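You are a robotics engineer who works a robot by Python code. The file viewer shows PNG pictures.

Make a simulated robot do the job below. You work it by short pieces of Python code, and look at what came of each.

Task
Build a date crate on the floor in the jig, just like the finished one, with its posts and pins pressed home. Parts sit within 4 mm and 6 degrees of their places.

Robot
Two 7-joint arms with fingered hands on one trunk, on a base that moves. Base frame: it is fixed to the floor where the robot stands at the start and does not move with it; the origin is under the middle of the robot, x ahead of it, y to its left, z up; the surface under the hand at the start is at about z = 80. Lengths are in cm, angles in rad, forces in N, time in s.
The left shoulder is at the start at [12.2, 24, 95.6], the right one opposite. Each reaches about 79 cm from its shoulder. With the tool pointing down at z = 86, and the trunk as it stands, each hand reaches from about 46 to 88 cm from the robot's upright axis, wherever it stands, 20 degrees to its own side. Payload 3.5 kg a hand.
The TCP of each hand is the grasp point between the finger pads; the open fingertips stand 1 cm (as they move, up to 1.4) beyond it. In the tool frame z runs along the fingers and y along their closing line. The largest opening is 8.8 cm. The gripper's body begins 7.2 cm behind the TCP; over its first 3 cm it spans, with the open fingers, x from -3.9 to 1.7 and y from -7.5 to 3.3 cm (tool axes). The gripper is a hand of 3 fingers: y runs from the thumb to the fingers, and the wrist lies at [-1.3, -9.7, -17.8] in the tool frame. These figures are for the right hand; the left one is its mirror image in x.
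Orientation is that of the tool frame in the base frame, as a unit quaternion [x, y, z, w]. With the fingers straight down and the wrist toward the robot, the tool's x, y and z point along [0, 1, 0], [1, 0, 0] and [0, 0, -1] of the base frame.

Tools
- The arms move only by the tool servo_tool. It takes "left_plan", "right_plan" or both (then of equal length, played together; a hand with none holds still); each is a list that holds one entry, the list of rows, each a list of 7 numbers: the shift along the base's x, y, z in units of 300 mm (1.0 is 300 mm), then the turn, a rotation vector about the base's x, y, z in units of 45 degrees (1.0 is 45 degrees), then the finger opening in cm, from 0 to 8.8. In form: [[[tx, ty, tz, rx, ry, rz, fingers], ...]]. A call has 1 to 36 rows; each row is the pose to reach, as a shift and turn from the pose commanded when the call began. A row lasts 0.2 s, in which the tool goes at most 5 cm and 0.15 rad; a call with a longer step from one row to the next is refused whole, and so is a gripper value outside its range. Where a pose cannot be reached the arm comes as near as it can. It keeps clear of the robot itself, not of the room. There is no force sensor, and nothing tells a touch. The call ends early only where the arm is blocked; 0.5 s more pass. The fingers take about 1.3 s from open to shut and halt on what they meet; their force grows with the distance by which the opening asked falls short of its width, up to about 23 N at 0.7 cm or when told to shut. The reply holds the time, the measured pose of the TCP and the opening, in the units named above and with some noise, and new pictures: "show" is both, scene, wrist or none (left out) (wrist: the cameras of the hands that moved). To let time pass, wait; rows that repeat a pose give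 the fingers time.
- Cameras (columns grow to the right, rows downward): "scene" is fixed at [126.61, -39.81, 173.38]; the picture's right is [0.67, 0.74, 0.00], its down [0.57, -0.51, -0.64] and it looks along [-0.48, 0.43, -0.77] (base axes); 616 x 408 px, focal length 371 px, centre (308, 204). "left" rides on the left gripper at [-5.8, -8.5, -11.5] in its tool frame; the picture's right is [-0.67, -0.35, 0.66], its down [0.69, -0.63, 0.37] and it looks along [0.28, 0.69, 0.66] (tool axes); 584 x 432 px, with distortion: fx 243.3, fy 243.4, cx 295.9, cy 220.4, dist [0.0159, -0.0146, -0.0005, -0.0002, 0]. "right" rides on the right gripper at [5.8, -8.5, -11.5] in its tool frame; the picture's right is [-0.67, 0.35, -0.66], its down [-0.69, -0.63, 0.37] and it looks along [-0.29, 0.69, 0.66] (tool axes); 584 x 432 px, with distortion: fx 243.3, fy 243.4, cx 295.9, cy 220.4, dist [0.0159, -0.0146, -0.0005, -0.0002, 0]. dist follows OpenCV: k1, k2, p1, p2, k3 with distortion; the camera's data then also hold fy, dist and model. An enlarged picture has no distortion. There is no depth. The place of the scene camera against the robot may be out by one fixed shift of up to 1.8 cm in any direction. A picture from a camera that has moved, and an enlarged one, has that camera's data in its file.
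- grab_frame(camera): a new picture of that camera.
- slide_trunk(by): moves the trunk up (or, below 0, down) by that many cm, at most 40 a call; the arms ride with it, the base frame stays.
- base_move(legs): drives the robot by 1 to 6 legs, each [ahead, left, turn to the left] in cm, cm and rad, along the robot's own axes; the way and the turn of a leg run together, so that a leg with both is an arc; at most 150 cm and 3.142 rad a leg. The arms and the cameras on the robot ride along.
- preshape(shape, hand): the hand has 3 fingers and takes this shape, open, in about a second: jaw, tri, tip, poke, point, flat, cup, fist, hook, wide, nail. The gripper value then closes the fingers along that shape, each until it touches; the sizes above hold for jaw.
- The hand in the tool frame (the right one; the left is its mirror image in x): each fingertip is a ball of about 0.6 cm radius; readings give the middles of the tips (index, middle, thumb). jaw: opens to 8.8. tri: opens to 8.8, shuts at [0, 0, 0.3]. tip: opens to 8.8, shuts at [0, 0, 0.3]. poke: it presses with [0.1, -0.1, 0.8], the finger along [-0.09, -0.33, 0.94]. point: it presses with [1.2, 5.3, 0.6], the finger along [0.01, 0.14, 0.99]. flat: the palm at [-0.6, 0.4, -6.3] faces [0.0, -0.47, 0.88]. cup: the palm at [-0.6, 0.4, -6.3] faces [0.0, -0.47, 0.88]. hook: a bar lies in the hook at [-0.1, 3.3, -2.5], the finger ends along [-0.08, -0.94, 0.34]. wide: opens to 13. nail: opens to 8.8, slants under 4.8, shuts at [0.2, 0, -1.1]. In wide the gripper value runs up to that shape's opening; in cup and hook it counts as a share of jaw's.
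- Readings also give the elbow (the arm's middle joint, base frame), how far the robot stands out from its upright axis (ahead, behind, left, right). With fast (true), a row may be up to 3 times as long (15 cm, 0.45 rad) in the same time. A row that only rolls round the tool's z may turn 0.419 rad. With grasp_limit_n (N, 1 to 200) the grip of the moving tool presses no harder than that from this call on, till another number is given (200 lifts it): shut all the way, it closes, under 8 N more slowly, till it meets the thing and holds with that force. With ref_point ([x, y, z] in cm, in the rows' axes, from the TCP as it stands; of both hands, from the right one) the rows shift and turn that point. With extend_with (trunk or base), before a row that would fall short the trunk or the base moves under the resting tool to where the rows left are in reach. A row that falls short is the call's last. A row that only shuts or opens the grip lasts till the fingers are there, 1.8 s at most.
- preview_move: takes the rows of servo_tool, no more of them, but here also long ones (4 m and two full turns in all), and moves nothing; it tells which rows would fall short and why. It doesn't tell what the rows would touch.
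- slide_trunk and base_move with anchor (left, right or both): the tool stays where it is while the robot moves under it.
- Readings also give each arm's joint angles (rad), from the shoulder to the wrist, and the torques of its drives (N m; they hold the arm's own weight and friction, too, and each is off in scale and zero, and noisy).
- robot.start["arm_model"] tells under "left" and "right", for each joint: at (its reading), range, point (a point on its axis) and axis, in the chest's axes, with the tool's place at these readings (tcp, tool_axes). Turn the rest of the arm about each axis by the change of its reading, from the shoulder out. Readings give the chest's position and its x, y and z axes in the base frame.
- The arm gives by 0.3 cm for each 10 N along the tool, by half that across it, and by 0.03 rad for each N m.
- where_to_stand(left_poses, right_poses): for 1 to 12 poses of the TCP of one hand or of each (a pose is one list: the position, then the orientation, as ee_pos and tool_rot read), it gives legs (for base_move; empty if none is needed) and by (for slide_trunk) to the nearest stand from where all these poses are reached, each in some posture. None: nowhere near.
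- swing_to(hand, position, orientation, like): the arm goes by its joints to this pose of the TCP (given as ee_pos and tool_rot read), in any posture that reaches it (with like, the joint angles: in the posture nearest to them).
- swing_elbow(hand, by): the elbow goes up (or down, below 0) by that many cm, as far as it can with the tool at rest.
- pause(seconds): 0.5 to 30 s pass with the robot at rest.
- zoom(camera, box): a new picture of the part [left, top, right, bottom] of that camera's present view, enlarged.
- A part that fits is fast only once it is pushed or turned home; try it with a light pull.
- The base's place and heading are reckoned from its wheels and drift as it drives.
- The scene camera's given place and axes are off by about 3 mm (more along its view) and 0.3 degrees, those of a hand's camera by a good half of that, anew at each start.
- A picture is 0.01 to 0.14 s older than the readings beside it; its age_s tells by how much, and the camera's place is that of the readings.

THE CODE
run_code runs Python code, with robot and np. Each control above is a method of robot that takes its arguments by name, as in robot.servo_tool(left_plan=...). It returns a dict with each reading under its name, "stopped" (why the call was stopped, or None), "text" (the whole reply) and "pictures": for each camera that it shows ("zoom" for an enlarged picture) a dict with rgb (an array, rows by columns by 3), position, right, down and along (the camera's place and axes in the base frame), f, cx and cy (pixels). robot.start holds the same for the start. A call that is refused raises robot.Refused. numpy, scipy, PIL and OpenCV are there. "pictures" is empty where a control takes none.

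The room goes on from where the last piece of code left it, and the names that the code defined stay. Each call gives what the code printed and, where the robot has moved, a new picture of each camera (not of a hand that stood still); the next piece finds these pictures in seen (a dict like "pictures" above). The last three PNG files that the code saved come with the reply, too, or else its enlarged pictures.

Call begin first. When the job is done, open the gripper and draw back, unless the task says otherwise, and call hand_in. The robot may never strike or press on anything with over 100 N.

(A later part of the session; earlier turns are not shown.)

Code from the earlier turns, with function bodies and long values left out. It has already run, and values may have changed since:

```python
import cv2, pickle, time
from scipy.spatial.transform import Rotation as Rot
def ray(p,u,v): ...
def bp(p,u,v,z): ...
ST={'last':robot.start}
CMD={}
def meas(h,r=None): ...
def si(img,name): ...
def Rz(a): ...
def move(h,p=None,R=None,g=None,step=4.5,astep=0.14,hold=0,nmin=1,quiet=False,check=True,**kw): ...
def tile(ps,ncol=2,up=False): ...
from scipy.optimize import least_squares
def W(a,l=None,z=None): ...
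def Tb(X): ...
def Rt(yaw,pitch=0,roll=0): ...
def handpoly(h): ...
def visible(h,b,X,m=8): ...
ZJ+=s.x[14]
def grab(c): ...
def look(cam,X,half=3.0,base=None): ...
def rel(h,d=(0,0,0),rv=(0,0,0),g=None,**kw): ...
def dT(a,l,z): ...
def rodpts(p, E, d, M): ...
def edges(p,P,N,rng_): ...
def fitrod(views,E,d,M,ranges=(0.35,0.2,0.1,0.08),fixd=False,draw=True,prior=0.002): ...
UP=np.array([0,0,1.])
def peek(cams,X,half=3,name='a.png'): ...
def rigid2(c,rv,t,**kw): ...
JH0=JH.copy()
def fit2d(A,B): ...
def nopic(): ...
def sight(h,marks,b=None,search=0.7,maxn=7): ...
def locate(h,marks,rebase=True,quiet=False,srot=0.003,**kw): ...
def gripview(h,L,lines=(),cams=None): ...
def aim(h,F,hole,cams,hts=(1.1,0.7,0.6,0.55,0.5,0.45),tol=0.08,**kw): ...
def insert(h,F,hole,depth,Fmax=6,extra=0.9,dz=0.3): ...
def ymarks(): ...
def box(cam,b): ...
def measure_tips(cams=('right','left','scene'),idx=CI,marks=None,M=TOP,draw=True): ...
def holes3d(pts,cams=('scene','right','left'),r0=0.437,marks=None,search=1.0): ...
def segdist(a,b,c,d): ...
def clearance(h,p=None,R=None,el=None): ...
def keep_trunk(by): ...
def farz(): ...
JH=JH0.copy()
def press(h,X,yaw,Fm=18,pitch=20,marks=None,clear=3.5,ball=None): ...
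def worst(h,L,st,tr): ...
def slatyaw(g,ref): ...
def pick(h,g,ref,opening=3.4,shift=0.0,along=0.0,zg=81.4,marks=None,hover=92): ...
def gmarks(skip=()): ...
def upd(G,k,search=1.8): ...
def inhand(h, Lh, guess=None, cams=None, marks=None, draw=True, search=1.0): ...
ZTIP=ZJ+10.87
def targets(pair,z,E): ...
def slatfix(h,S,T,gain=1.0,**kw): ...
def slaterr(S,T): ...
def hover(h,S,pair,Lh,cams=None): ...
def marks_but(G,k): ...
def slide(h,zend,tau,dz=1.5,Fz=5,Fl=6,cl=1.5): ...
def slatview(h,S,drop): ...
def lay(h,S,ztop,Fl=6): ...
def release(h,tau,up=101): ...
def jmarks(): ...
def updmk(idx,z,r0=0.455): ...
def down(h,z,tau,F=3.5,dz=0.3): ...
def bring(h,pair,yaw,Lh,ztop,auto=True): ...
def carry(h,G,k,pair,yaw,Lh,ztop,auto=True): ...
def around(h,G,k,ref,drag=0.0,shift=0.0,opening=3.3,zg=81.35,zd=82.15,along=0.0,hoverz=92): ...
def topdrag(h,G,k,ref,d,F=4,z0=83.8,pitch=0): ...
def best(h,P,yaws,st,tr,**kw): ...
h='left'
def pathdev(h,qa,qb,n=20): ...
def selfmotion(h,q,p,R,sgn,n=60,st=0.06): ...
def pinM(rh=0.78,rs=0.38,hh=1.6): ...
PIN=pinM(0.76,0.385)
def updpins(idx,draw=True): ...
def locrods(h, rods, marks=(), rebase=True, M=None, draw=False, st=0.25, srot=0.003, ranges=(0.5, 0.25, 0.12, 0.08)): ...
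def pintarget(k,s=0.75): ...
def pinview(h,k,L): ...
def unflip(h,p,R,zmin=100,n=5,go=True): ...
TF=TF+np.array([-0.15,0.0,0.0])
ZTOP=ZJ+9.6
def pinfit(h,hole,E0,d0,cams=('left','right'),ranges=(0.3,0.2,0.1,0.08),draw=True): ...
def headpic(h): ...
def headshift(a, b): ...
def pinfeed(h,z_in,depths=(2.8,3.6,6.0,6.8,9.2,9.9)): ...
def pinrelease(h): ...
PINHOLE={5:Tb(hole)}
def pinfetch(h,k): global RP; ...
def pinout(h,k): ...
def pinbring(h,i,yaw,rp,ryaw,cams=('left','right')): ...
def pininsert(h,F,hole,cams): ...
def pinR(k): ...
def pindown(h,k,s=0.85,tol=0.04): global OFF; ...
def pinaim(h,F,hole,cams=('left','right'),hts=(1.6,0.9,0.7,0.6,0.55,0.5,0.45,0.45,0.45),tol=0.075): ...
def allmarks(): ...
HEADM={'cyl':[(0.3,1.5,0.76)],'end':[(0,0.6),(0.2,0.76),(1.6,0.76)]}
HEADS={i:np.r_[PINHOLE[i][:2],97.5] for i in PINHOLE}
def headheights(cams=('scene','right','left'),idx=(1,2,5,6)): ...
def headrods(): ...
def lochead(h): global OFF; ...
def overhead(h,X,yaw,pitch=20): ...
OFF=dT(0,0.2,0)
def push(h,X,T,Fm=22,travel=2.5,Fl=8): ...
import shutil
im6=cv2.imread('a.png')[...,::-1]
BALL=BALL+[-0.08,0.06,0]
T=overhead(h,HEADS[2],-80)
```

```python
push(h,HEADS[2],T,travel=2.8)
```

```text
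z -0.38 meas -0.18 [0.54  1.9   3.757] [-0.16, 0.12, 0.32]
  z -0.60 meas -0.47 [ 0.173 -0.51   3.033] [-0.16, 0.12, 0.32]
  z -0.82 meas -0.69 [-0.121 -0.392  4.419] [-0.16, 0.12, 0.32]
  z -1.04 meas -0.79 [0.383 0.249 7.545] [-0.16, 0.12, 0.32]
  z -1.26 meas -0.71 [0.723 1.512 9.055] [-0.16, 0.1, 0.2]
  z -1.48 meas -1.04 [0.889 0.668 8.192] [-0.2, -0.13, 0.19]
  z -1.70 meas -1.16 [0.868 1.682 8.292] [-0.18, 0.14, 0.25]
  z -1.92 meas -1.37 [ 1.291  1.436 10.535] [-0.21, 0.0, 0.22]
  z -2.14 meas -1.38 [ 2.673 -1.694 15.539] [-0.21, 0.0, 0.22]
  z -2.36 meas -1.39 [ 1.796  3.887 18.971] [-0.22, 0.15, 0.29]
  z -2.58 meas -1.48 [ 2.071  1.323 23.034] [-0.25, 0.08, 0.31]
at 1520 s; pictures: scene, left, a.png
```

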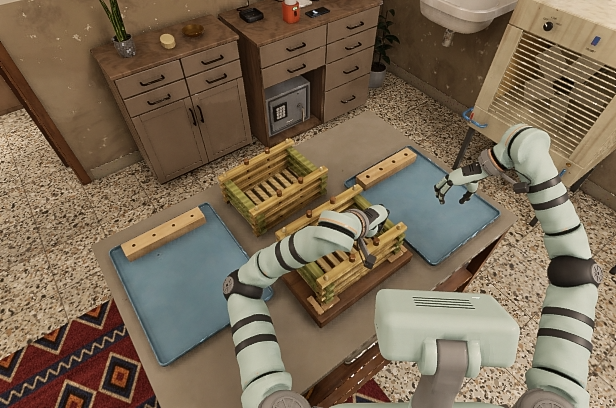

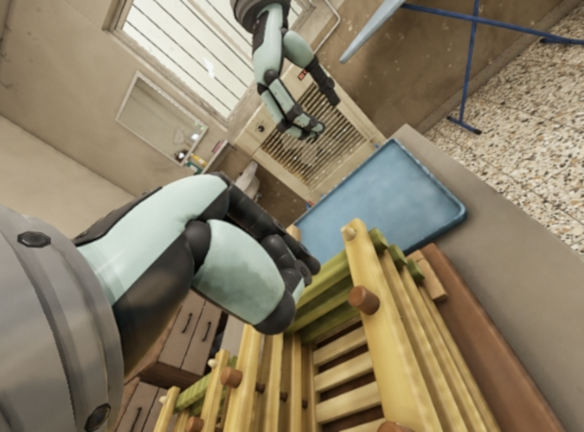

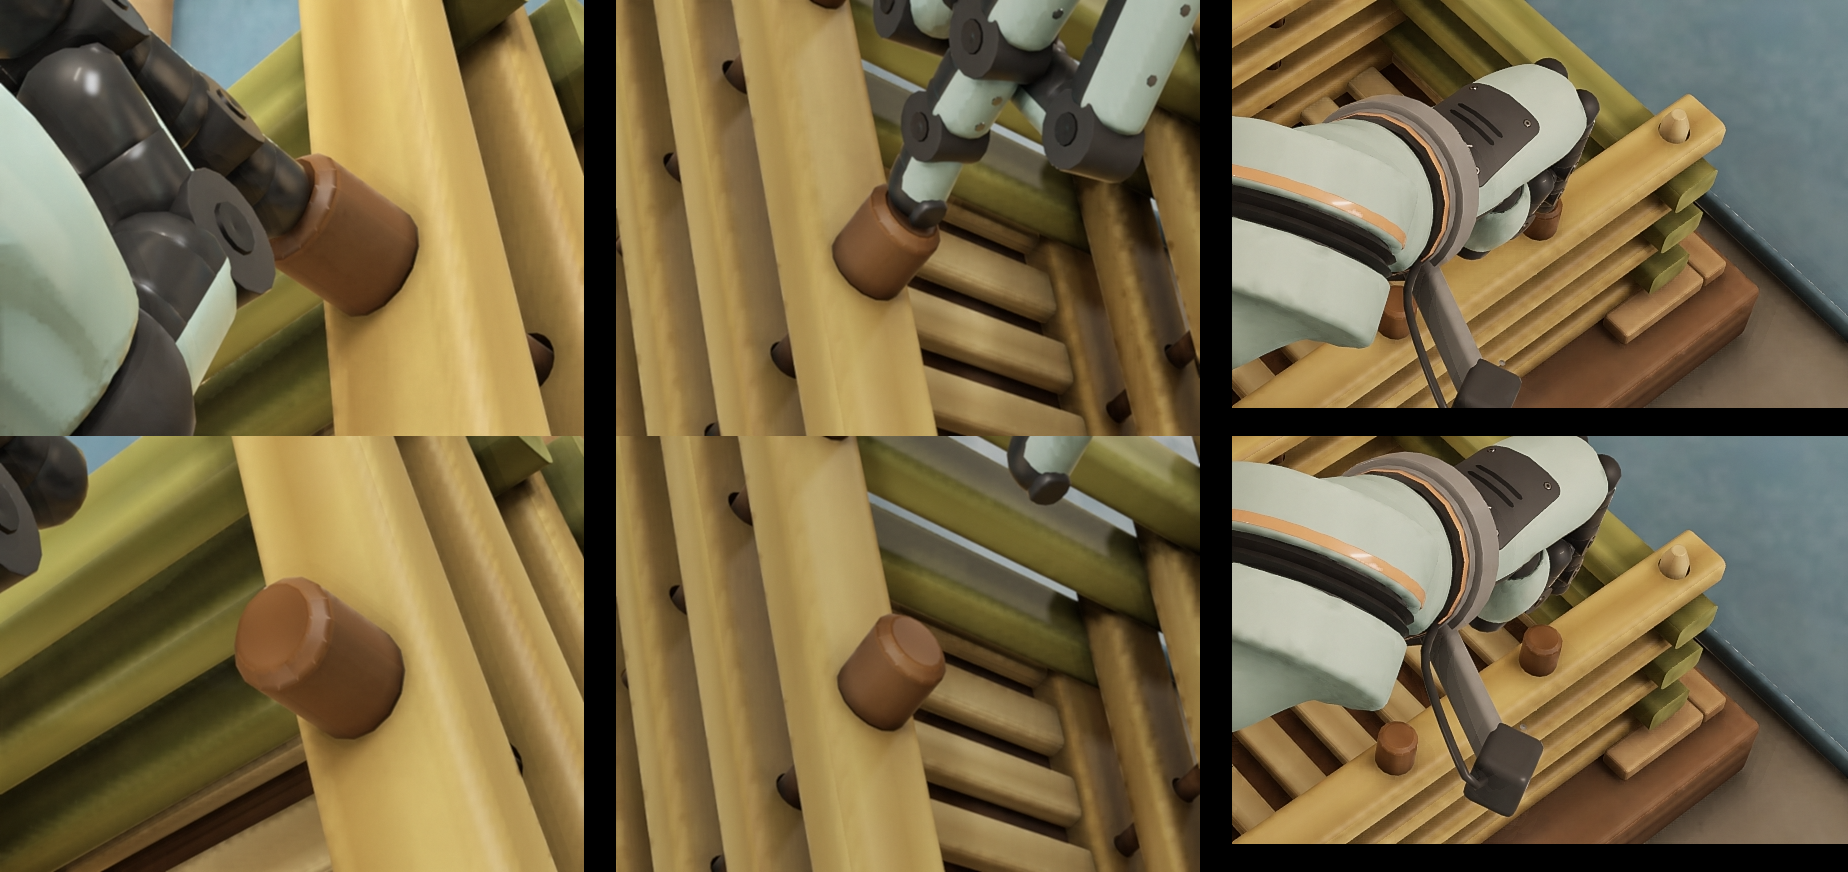

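```python
HEADS[2][2]=ZTOP+1.69
move(h,W(2,14,106),Rt(-60,8),step=3,quiet=True); move(h,W(8,28,106),Rt(-55),step=3,quiet=True)
move('right',W(-5,-21,106),Rt(36),step=3,quiet=True)
zs=look('scene',W(31,0,90),16); zs2=look('scene',W(0,0,90),16)
si(tile([zs,zs2],2),'b.png')
headheights()
```

```text
1 head top over slat 1.71 [ 0.139 -0.132] 0.018 [21, 21]
2 head top over slat 1.70 [0.086 0.039] 0.02 [21, 21]
5 head top over slat 1.66 [ 0.194 -0.151] 0.02 [21, 21, 21]
6 head top over slat 1.68 [-0.008 -0.096] 0.02 [21, 21, 21]
at 1525 s; pictures: scene, right, left, b.png, a.png
```

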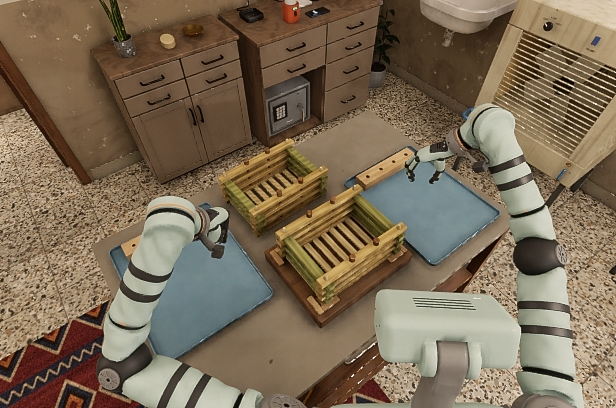

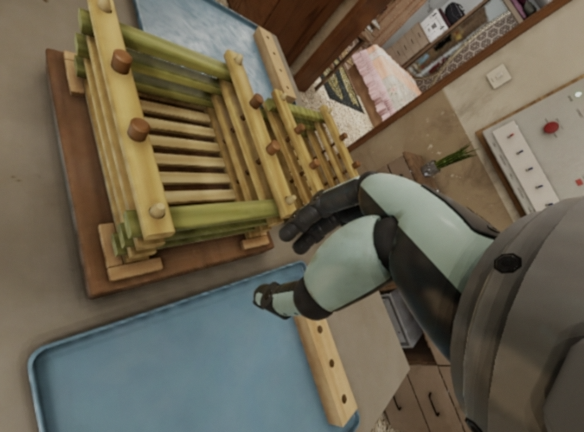

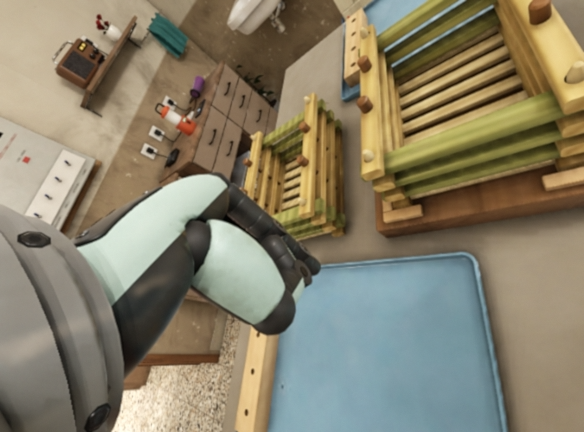

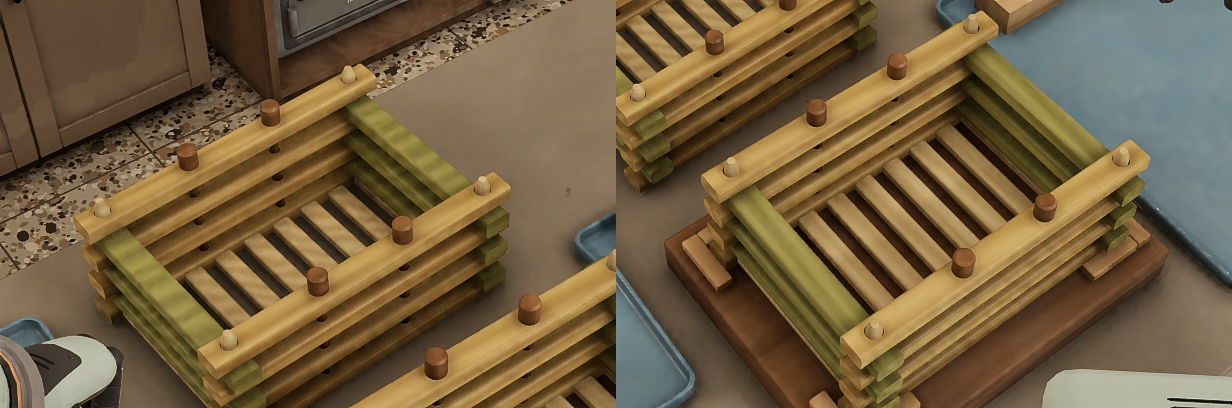

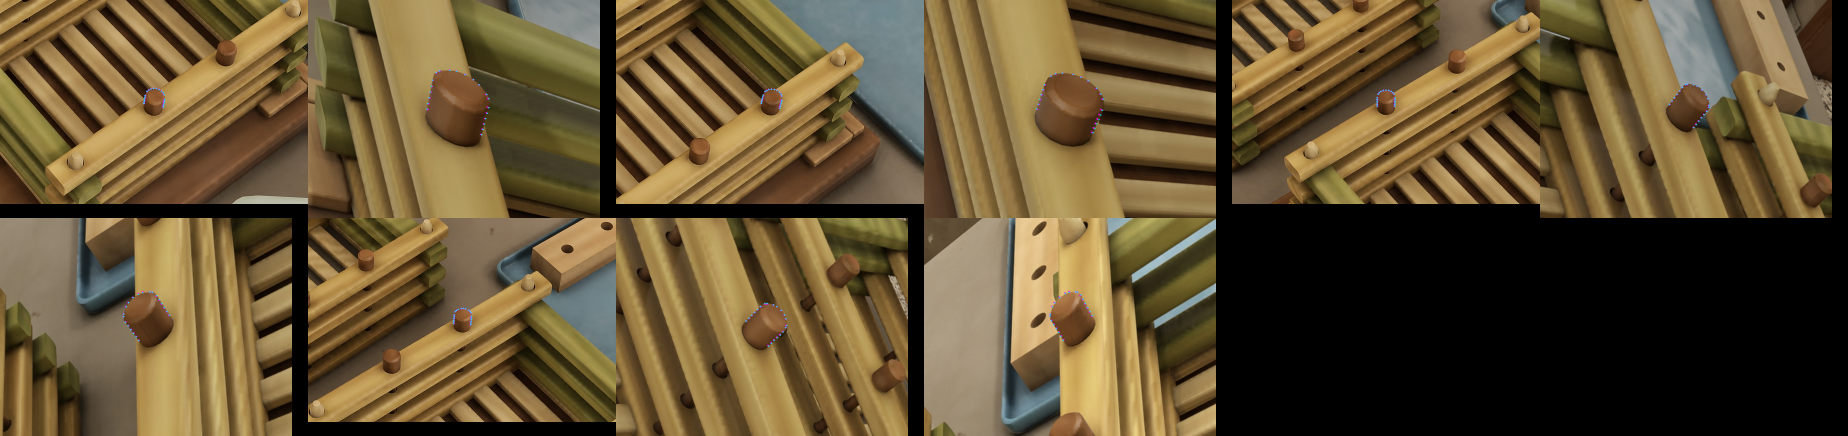

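```python
CONE={'cyl':[(0.35,0.36,0.387),(0.65,0.66,0.47),(0.9,0.91,0.54)],'end':[(0,0.29),(1.1,0.595)]}
cor={'scene':lambda z:z}
for c in ('right','left'):
    L=locate(c,allmarks(),rebase=False,quiet=True); cor[c]=L['corr'] if L else (lambda z:z)
B={c:grab(c) for c in cor}; ims=[]
def fitat(X,M,name,half=2.0):
    X=W(X); cams=[c for c in cor if visible(c,B[c],X)]; V=[cor[c](look(c,X-[0,0,0.7],half,B[c])) for c in cams]
    if len(V)<2: print(name,'one view only'); return None
    F=fitrod(V,X,-UP,M,ranges=(0.35,0.25,0.15,0.08),fixd=True); E=Tb(F['E']); print(name,E,round(F['med'],3),cams)
    ims.extend([cv2.resize(m,(292,218),interpolation=cv2.INTER_AREA) for m in F['ims']]); return E
for i in (0,3,4,7): fitat([JH[i][0],JH[i][1],ZTIP],CONE,'my post %d'%i)
zm=80+ (ZTOP-ZJ)+1.45
for nm,uv in (('model post near left',(227,334)),('model post near right',(482,180)),('model post far left',(100,201)),('model post far right',(348,69))):
    fitat(Tb(bp(zs,*uv,zm+1.28)),CONE,nm)
for nm,uv in (('model head near left',(317,274)),('model head near right',(401,222))):
    fitat(Tb(bp(zs,*uv,zm+1.7)),HEADM,nm)
si(tile(ims,6),'a.png'); nopic()
```

```text
my post 0 one view only
my post 3 [ -8.13  -12.108  96.216] 0.027 ['scene', 'right']
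my post 4 [ 8.634 12.086 96.177] 0.034 ['scene', 'right', 'left']
my post 7 [  8.915 -11.957  96.175] 0.033 ['scene', 'left']
model post near left [21.947 12.656 92.197] 0.029 ['scene', 'right']
model post near right [ 23.404 -11.318  92.188] 0.032 ['scene', 'left']
model post far left [38.925 13.703 92.2  ] 0.021 ['scene', 'right']
model post far right [ 40.375 -10.283  92.22 ] 0.031 ['scene', 'left']
model head near left [22.437  4.674 92.797] 0.015 ['scene', 'right', 'left']
model head near right [22.91  -3.308 92.804] 0.015 ['scene', 'right', 'left']
at 1525 s; pictures: a.png
```

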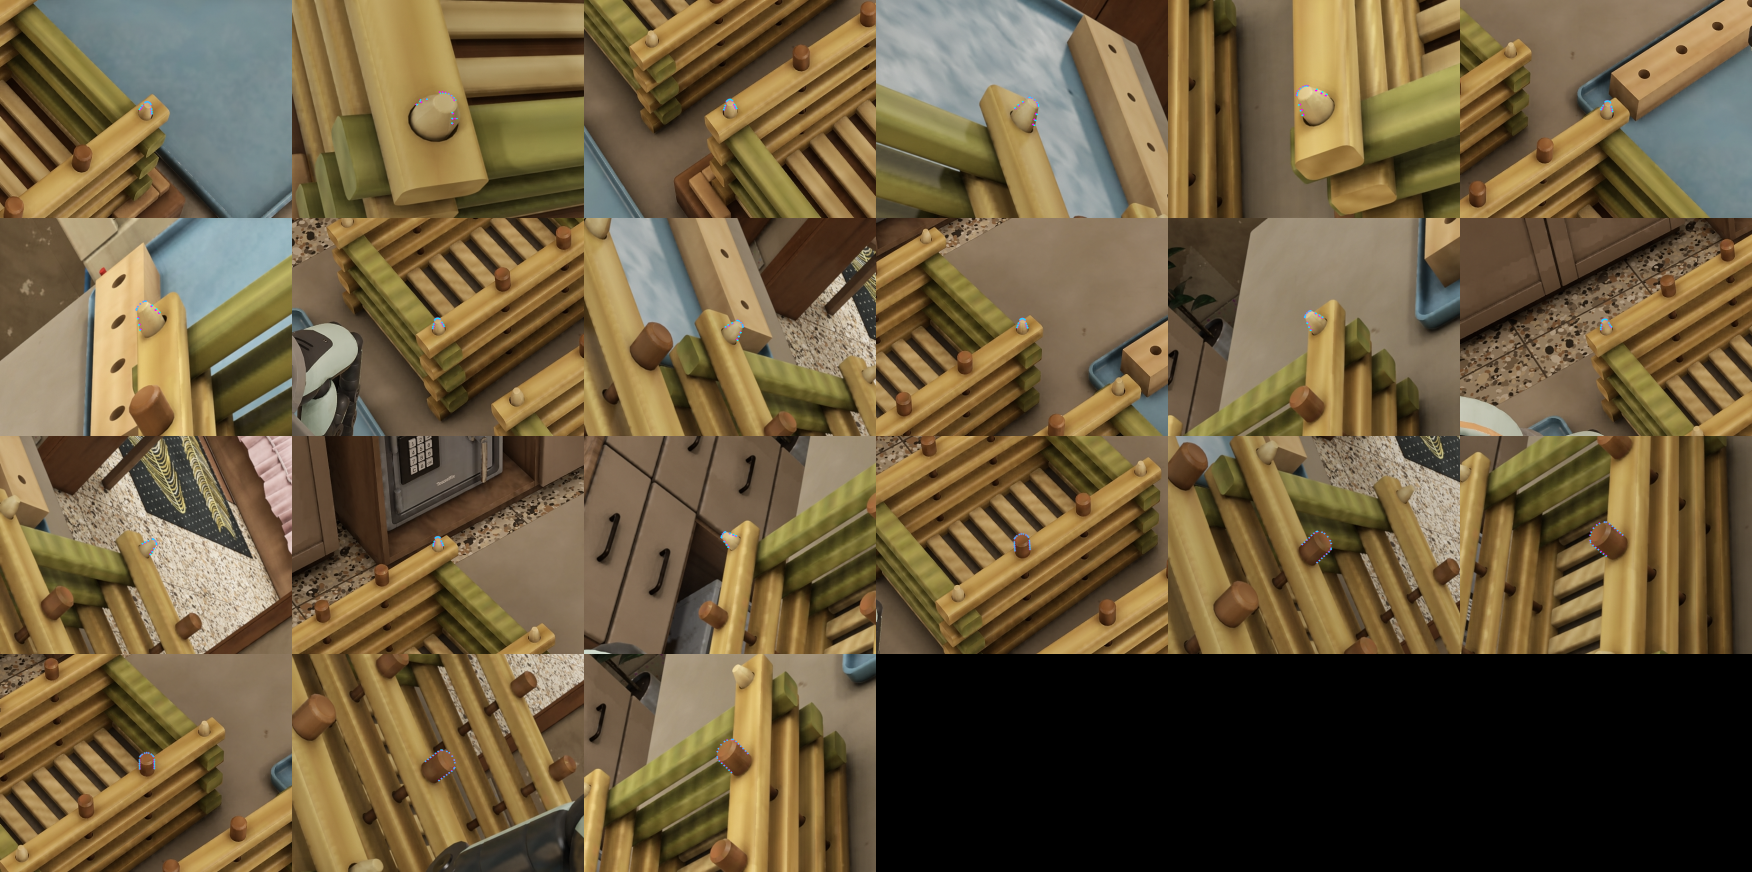

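```python
def locrods(h,rods,marks=(),rebase=True,M=None,draw=False,st=0.25,srot=0.003,ranges=(0.35,0.22,0.12,0.08)):
    M=M or PIN; b=grab(h); p,R=meas(h); V=[]
    for r_ in rods:
        E=W(r_['E']); d=Rz(TF[2]).apply(r_['d'])
        if (E-b['position'])@b['along']>3 and visible(h,b,E,m=-12): V.append((look(h,E+d*0.8,2.5,b),E,d,r_.get('M',M)))
    obs=sight(h,marks,b)[1] if len(marks) else []
    x=np.r_[OFF,0,0,0]; poly=handpoly(h)
    def cor(z,x):
        Q=Rot.from_rotvec(x[3:]); return dict(z,position=p+x[:3]+Q.apply(np.array(z['position'])-p),right=Q.apply(z['right']),down=Q.apply(z['down']),along=Q.apply(z['along']))
    for rg in ranges:
        data=[]
        for z,E,d,Mi in V:
            zc=cor(z,x); P,N,Wt=rodpts(zc,E,d,Mi); uv,ok=edges(zc,P,N,rg)
            data.append((z,P,N,Wt,np.array([ray(z,*u)[1] for u in uv]),ok,uv))
        def res(x):
            Q=Rot.from_rotvec(x[3:]); o=p+x[:3]+Q.apply(b['position']-p); out=[]
            for z,P,N,Wt,rays,ok,uv in data:
                rr=Q.apply(rays); G=o+rr*((P-o)*rr).sum(1)[:,None]; out.append((((G-P)*N).sum(1)*Wt)[ok]/0.06)
            for X,d in obs:
                d=Q.apply(d); e=X-o; out.append((e-(e@d)*d)/0.04)
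            return np.r_[np.concatenate(out),(x[:3]-OFF)/st,x[3:]/srot]
        s=least_squares(res,x,loss='soft_l1',f_scale=0.6); x=s.x
    pt=p+x[:3]; Rn=Rot.from_rotvec(x[3:])*R
    print(h,'rods',[int(d[5].sum()) for d in data],'holes',len(obs),'true',Tb(pt),'true-meas',Tb(pt)-Tb(p),'med',round(np.median(np.abs(s.fun[:-6]))*0.06,3))
    if rebase: CMD[h]['p']=pt; CMD[h]['R']=Rn
    return dict(p=pt,R=Rn,corr=lambda z:cor(z,x))
A=[JH0[i] for i in (1,2,5,6,3,4,7)]; Bm=[HEADS[i] for i in (1,2,5,6)]+[np.array([-8.13,-12.108,0]),np.array([8.634,12.086,0]),np.array([8.915,-11.957,0])]
c,t,M,e=fit2d(A,Bm); print(c,np.degrees(t),e)
PTIP={i:np.r_[JH0[i][:2]@M.T+c,96.2] for i in (0,3,4,7)}; print(PTIP)
def headrods(): return [dict(E=HEADS[i],d=-UP) for i in HEADS]+[dict(E=PTIP[i],d=-UP,M=CONE) for i in PTIP]
move('right',W(-2,-10,104),Rt(30),step=3,quiet=True)
T=overhead(h,PTIP[4],-60)
```

```text
[ 0.273 -0.049] 0.6693147052359085 0.12663876994937606
{0: array([-8.367, 11.851, 96.2  ]), 3: array([ -8.087, -12.147,  96.2  ]), 4: array([ 8.632, 12.049, 96.2  ]), 7: array([  8.912, -11.949,  96.2  ])}
[1.29, 1.117, 0.031, 1.979, 1.838, -1.936, 1.028]
left rods [21, 21, 0, 25, 27] holes 0 true [ 8.701 12.277 99.228] true-meas [ 0.035  0.223 -0.012] med 0.024
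left rods [21, 21, 27, 27] holes 0 true [ 8.614 12.226 98.659] true-meas [0.029 0.177 0.109] med 0.024
left rods [21, 21, 27, 27] holes 0 true [ 8.727 12.307 98.136] true-meas [ 0.045  0.192 -0.124] med 0.023
ball-head [ 0.084 -0.019  1.318]
at 1530 s; pictures: scene, right, left, a.png
```

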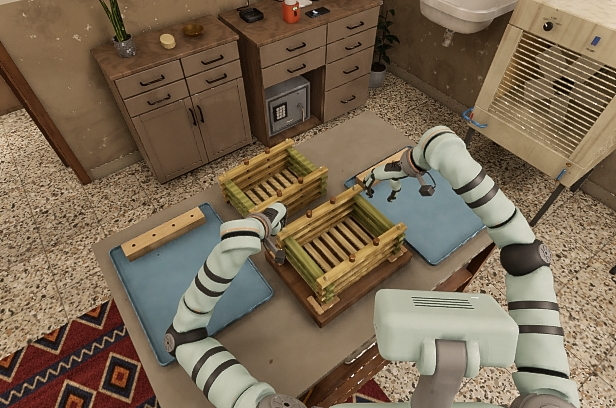

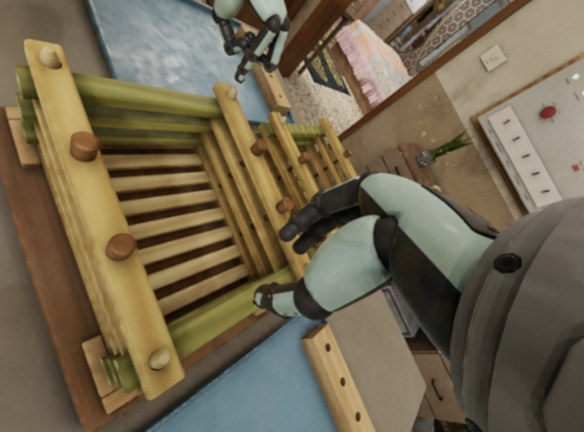

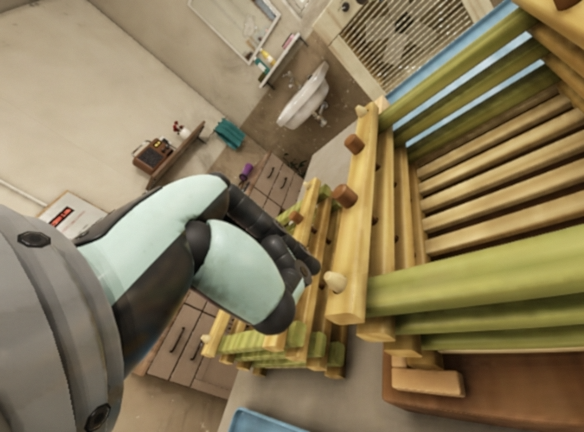

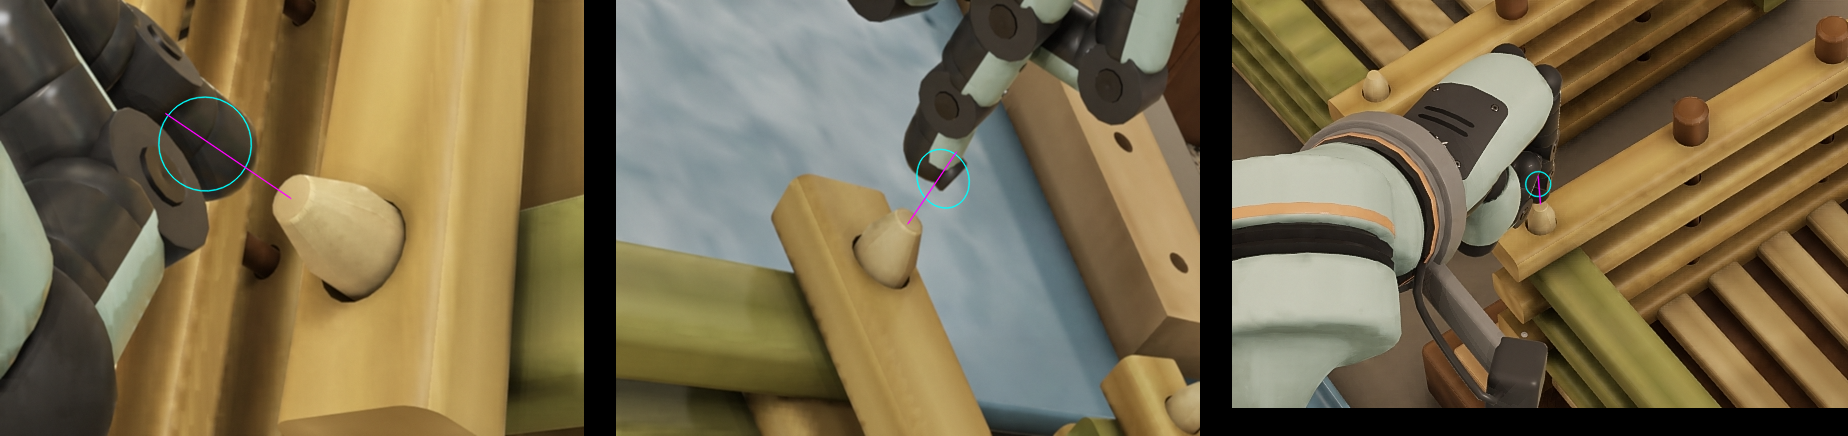

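```python
import inspect
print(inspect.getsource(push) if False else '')
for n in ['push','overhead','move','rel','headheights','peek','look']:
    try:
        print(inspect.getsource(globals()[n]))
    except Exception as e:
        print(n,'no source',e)
print(T)
print(meas('left') if True else '')
```

```text
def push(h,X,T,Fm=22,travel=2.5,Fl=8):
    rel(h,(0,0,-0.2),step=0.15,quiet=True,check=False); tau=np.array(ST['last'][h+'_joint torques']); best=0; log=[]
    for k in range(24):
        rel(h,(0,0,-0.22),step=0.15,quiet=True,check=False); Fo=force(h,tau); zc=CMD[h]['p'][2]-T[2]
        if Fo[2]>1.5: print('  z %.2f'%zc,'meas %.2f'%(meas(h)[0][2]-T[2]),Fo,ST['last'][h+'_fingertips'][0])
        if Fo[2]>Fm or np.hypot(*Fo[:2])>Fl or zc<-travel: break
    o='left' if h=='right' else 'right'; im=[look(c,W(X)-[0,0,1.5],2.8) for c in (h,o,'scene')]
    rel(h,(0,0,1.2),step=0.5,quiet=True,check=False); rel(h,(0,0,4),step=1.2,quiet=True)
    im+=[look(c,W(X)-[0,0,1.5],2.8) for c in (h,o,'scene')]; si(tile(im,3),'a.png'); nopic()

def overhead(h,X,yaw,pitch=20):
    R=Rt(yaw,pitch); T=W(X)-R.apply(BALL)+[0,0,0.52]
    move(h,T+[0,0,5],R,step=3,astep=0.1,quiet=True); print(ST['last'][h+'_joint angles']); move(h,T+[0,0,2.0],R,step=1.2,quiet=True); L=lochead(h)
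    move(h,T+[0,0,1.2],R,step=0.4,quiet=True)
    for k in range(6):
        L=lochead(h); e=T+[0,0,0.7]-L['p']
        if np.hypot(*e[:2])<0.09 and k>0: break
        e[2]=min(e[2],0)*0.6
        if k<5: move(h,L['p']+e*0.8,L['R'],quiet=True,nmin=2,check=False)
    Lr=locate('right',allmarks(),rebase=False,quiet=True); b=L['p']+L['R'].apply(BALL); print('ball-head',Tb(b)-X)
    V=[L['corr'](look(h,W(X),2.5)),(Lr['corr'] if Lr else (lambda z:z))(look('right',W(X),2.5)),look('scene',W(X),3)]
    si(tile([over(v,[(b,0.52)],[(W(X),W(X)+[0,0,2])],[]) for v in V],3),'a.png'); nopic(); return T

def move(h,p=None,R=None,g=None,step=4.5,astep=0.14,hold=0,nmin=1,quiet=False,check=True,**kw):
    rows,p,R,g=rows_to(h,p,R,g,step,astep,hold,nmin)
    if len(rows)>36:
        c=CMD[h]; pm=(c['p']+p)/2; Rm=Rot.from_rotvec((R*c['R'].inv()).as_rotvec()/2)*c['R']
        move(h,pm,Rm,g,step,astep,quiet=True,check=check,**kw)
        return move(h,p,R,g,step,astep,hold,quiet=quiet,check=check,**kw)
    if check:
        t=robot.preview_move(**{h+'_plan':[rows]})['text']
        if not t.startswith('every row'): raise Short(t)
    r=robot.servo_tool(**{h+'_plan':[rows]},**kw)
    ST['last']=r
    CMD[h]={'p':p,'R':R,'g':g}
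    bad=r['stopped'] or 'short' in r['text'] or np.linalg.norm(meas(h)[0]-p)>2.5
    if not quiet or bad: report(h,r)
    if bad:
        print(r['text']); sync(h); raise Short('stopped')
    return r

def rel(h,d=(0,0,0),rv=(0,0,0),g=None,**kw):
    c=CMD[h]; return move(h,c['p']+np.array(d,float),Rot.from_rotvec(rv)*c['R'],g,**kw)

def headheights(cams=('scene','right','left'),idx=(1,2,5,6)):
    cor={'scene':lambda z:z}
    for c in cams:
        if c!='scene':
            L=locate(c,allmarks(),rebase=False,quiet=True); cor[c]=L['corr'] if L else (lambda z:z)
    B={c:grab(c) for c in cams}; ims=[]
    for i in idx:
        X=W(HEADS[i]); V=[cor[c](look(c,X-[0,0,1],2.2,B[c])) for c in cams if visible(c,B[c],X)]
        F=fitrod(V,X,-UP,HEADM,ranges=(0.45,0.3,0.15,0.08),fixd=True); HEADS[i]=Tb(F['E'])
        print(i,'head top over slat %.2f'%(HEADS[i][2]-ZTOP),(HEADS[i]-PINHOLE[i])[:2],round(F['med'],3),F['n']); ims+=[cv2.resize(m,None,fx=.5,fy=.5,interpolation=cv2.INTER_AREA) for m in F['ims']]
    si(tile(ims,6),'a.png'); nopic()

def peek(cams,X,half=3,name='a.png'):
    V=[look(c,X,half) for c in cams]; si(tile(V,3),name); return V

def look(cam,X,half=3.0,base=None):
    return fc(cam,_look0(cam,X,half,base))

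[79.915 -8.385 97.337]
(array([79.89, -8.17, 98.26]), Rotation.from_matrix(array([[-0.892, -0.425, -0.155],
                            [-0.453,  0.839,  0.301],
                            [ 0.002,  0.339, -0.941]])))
at 1530 s; pictures: none, as the robot has not moved
```

```python
rel('left',dT(0.2,-0.18,0),step=0.2,quiet=True,check=False)
X=PTIP[4]
V=peek(('left','right','scene'),W(X)+[0,0,0.3],2.2)
nopic()
print(meas('left')[0], ST['last']['left_fingertips'])
```

```text
[79.78 -8.07 98.33] [[-0.23, -0.25, 0.25], [0.84, -0.31, -3.95], [-0.53, -0.29, -3.35]]
at 1531 s; pictures: scene, a.png
```

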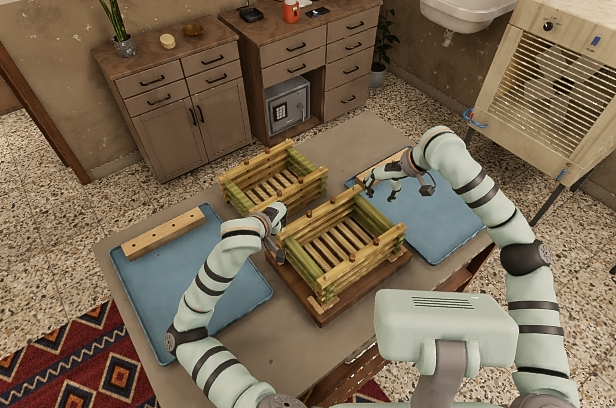

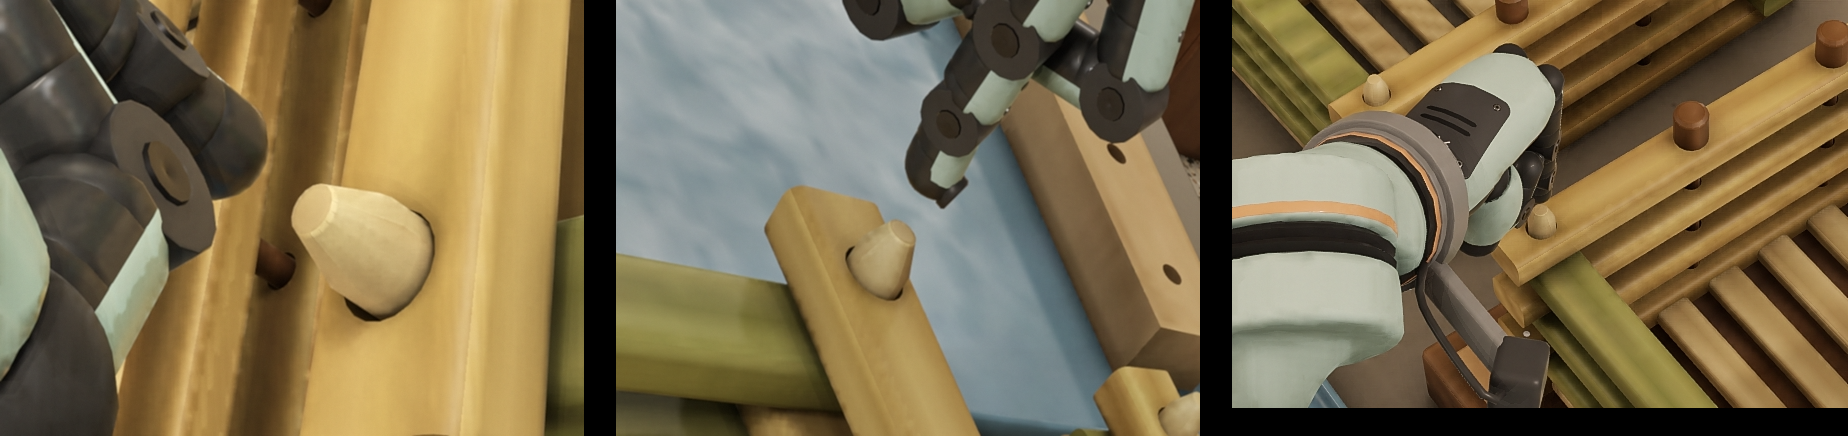

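```python
print(CMD['left']['p']-T)
push('left',PTIP[4],T,Fm=19,travel=1.3,Fl=6)
```

```text
[-0.271  0.218  0.799]
  z -0.50 meas -0.21 [-0.29   0.26   2.493] [-0.17, 0.02, 0.24]
  z -0.72 meas -0.25 [-0.83   2.207  5.144] [-0.18, 0.08, 0.33]
  z -0.94 meas -0.40 [-0.925  2.286  9.8  ] [-0.18, 0.08, 0.33]
  z -1.16 meas -0.42 [ 0.129  2.307 13.42 ] [-0.2, 0.02, 0.3]
  z -1.38 meas -0.38 [ 0.545  2.989 17.535] [-0.18, 0.18, 0.33]
at 1540 s; pictures: scene, left, a.png
```

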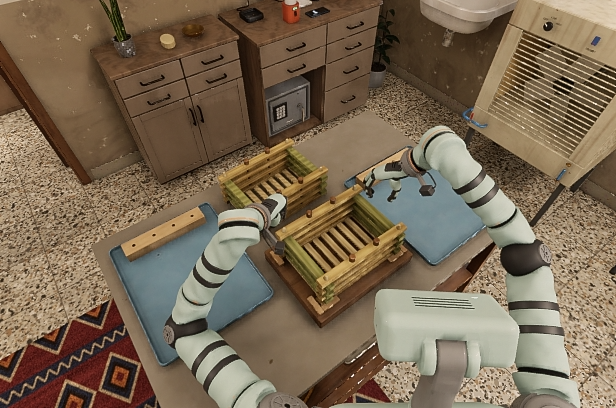

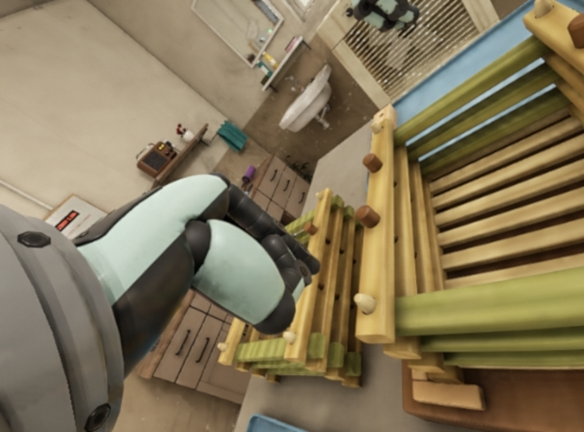

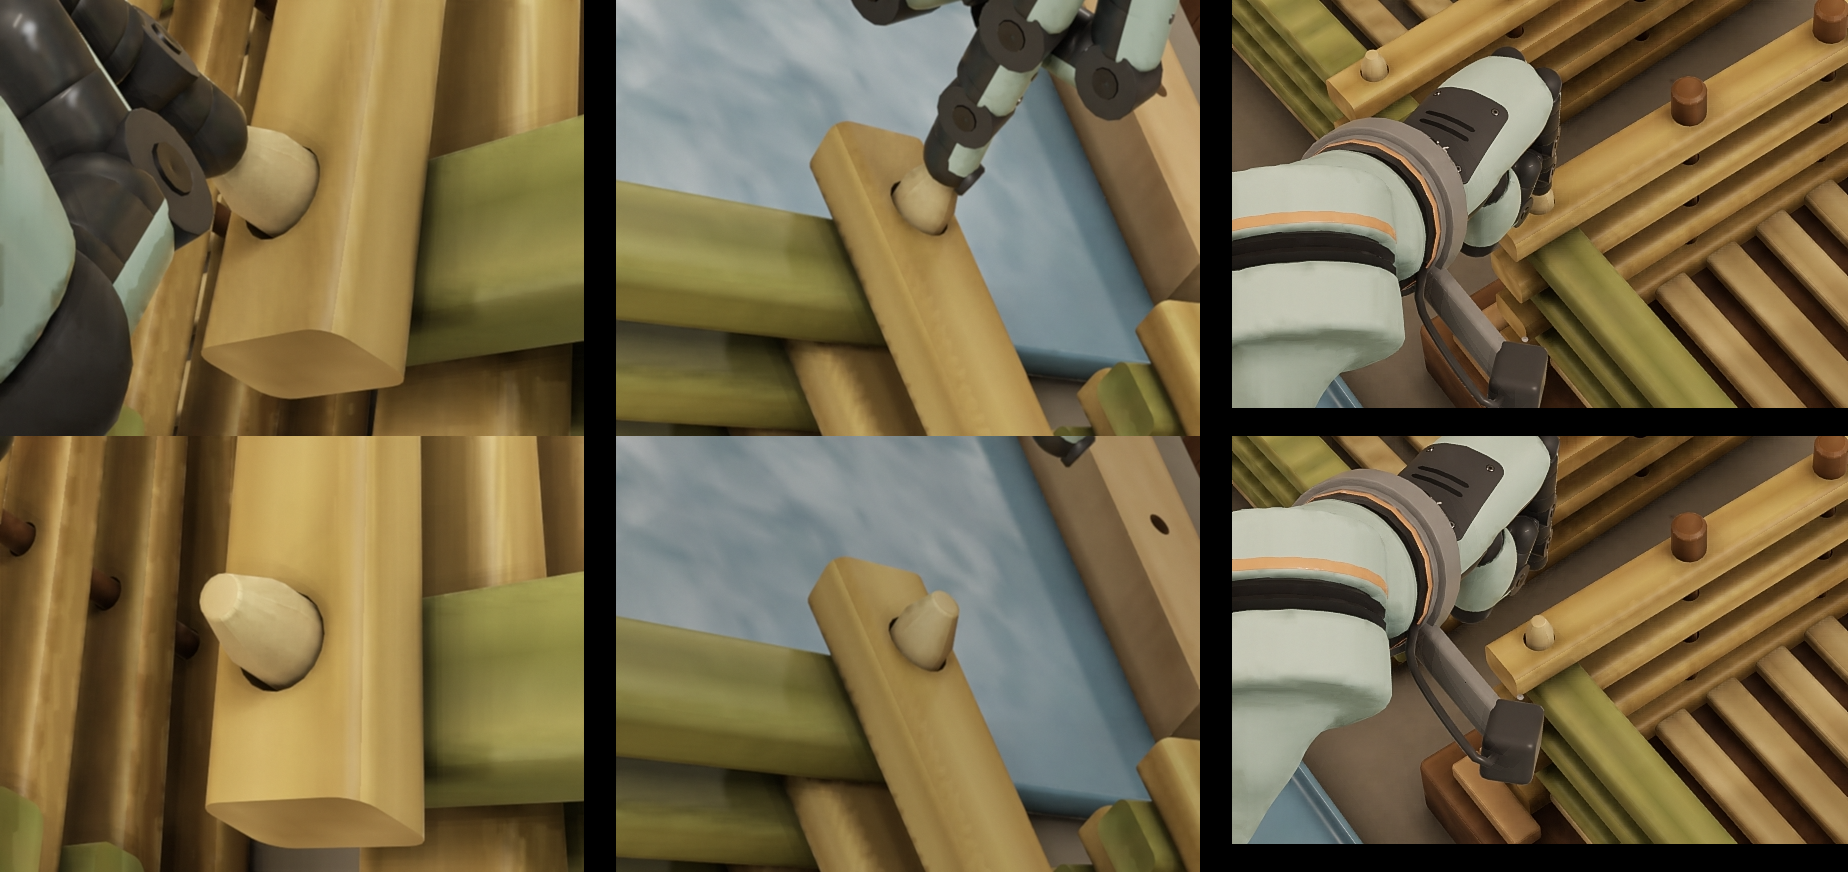

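```python
rel('left',(0,0,2),step=1.2,quiet=True)
T=overhead('left',PTIP[0],-80)
print(CMD['left']['p']-T)
```

```text
[1.384, 1.18, 0.021, 2.353, 2.149, -1.871, 1.223]
left rods [8, 21, 21, 27, 27, 27] holes 0 true [-8.396 12.281 99.745] true-meas [-0.027  0.314  0.215] med 0.031
left rods [10, 21, 21, 27, 27, 27] holes 0 true [-8.38  12.224 98.409] true-meas [-0.068  0.374  0.079] med 0.028
left rods [12, 21, 21, 27, 27, 27] holes 0 true [-8.197 12.021 98.121] true-meas [-0.01   0.253  0.011] med 0.024
left rods [10, 21, 21, 27, 27, 27] holes 0 true [-8.205 12.048 98.147] true-meas [-0.033  0.2    0.117] med 0.023
ball-head [ 0.049 -0.062  1.332]
[-0.052  0.063  0.81 ]
at 1547 s; pictures: scene, left, a.png
```

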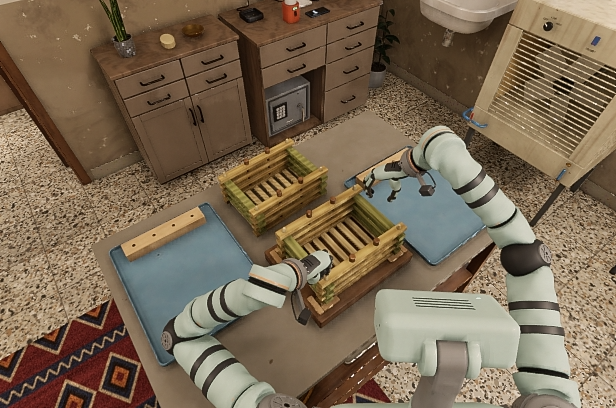

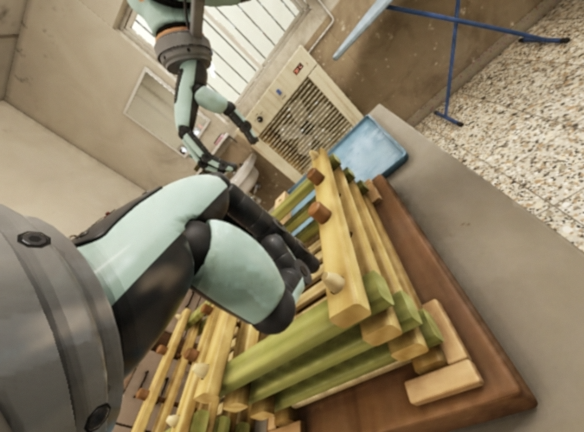

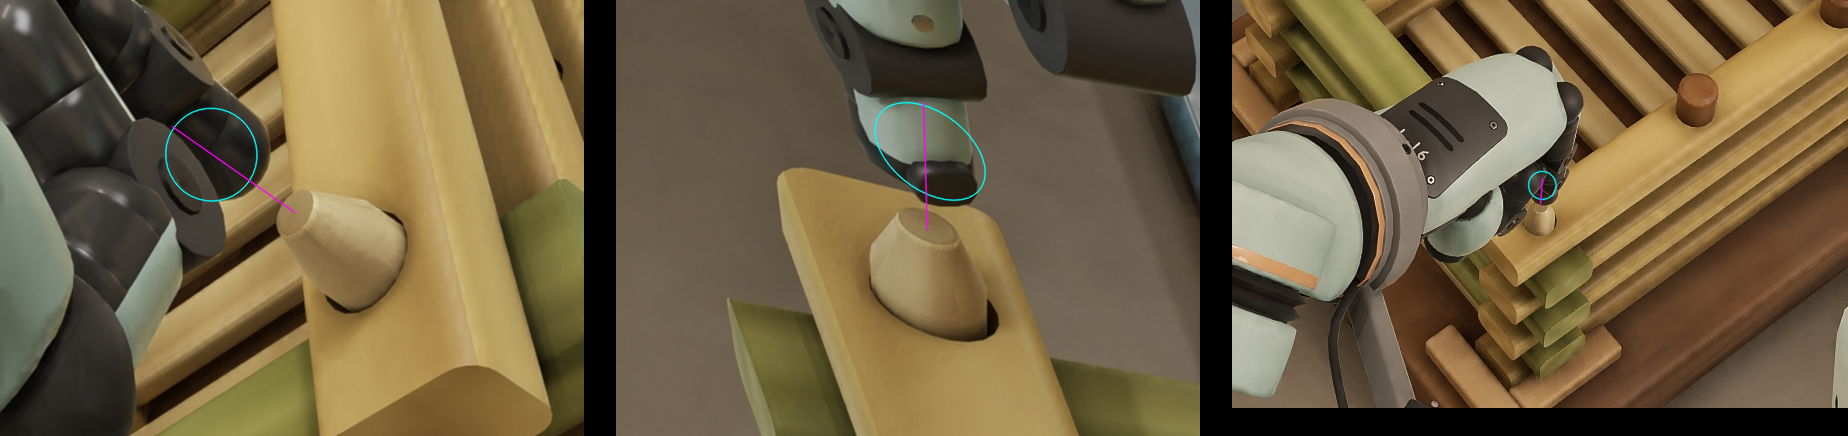

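```python
push('left',PTIP[0],T,Fm=18,travel=1.3,Fl=6)
```

```text
z -0.27 meas -0.23 [-0.747 -3.608  2.5  ] [-0.16, 0.06, 0.31]
  z -0.49 meas -0.18 [-0.809 -2.452  5.672] [-0.16, 0.06, 0.31]
  z -0.71 meas -0.30 [-0.468 -2.613 10.267] [-0.16, 0.06, 0.31]
  z -0.93 meas -0.33 [ 0.582  1.459 14.491] [-0.16, 0.06, 0.31]
  z -1.15 meas -0.35 [ 0.375 -1.599 18.502] [-0.16, 0.06, 0.31]
at 1556 s; pictures: scene, left, a.png
```

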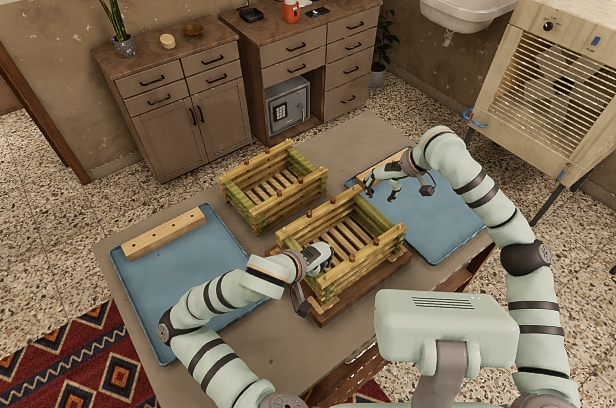

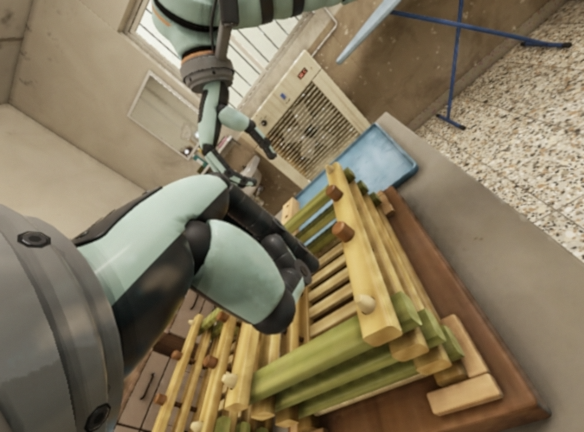

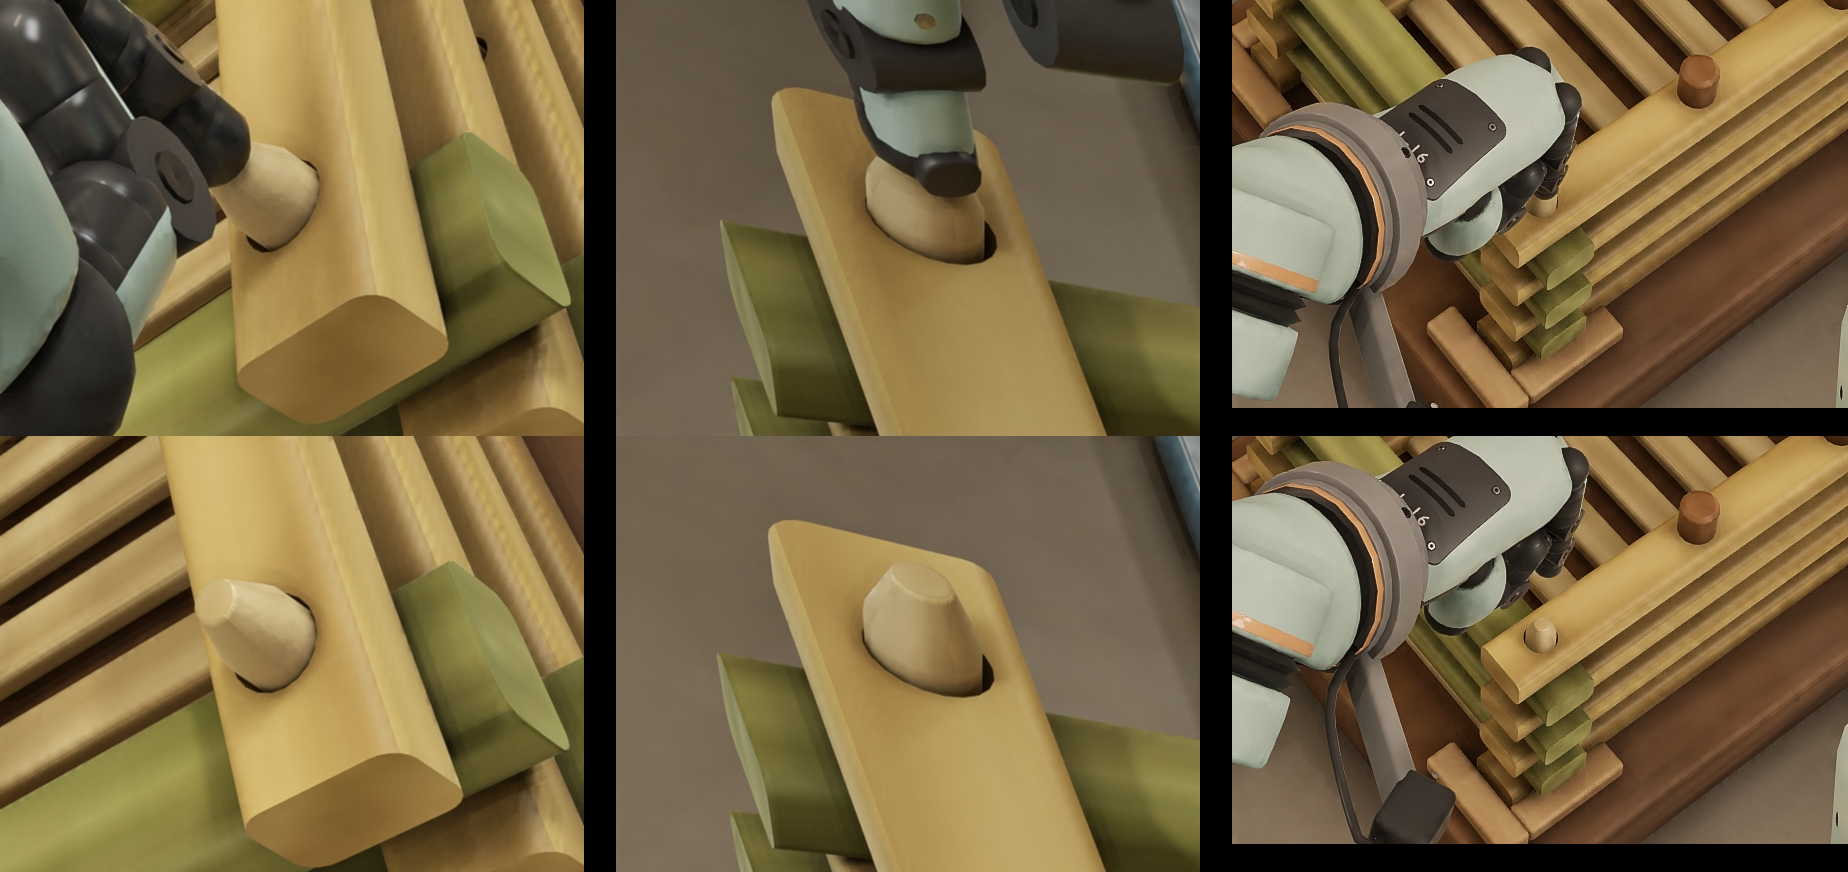

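```python
rel('left',(0,0,2.5),step=1.2,quiet=True)
print(Tb(CMD['left']['p']),Tb(CMD['right']['p']))
move('right',W(-13,-24,104),Rt(46,0) if False else Rot.from_rotvec([0,0,np.radians(16)])*CMD['right']['R'],step=3,astep=0.1)
print(Tb(meas('right')[0]))
```

```text
[ -8.205  12.048 103.887] [ -2. -10. 104.]
right t=1559.1 pos=[103.74  26.35 104.08] err=[ 0.072 -0.25   0.08 ] roterr=[-0.     0.004  0.002] grip=3.13 stopped=None
[-13.087 -23.754 104.08 ]
at 1559 s; pictures: scene, right, left
```

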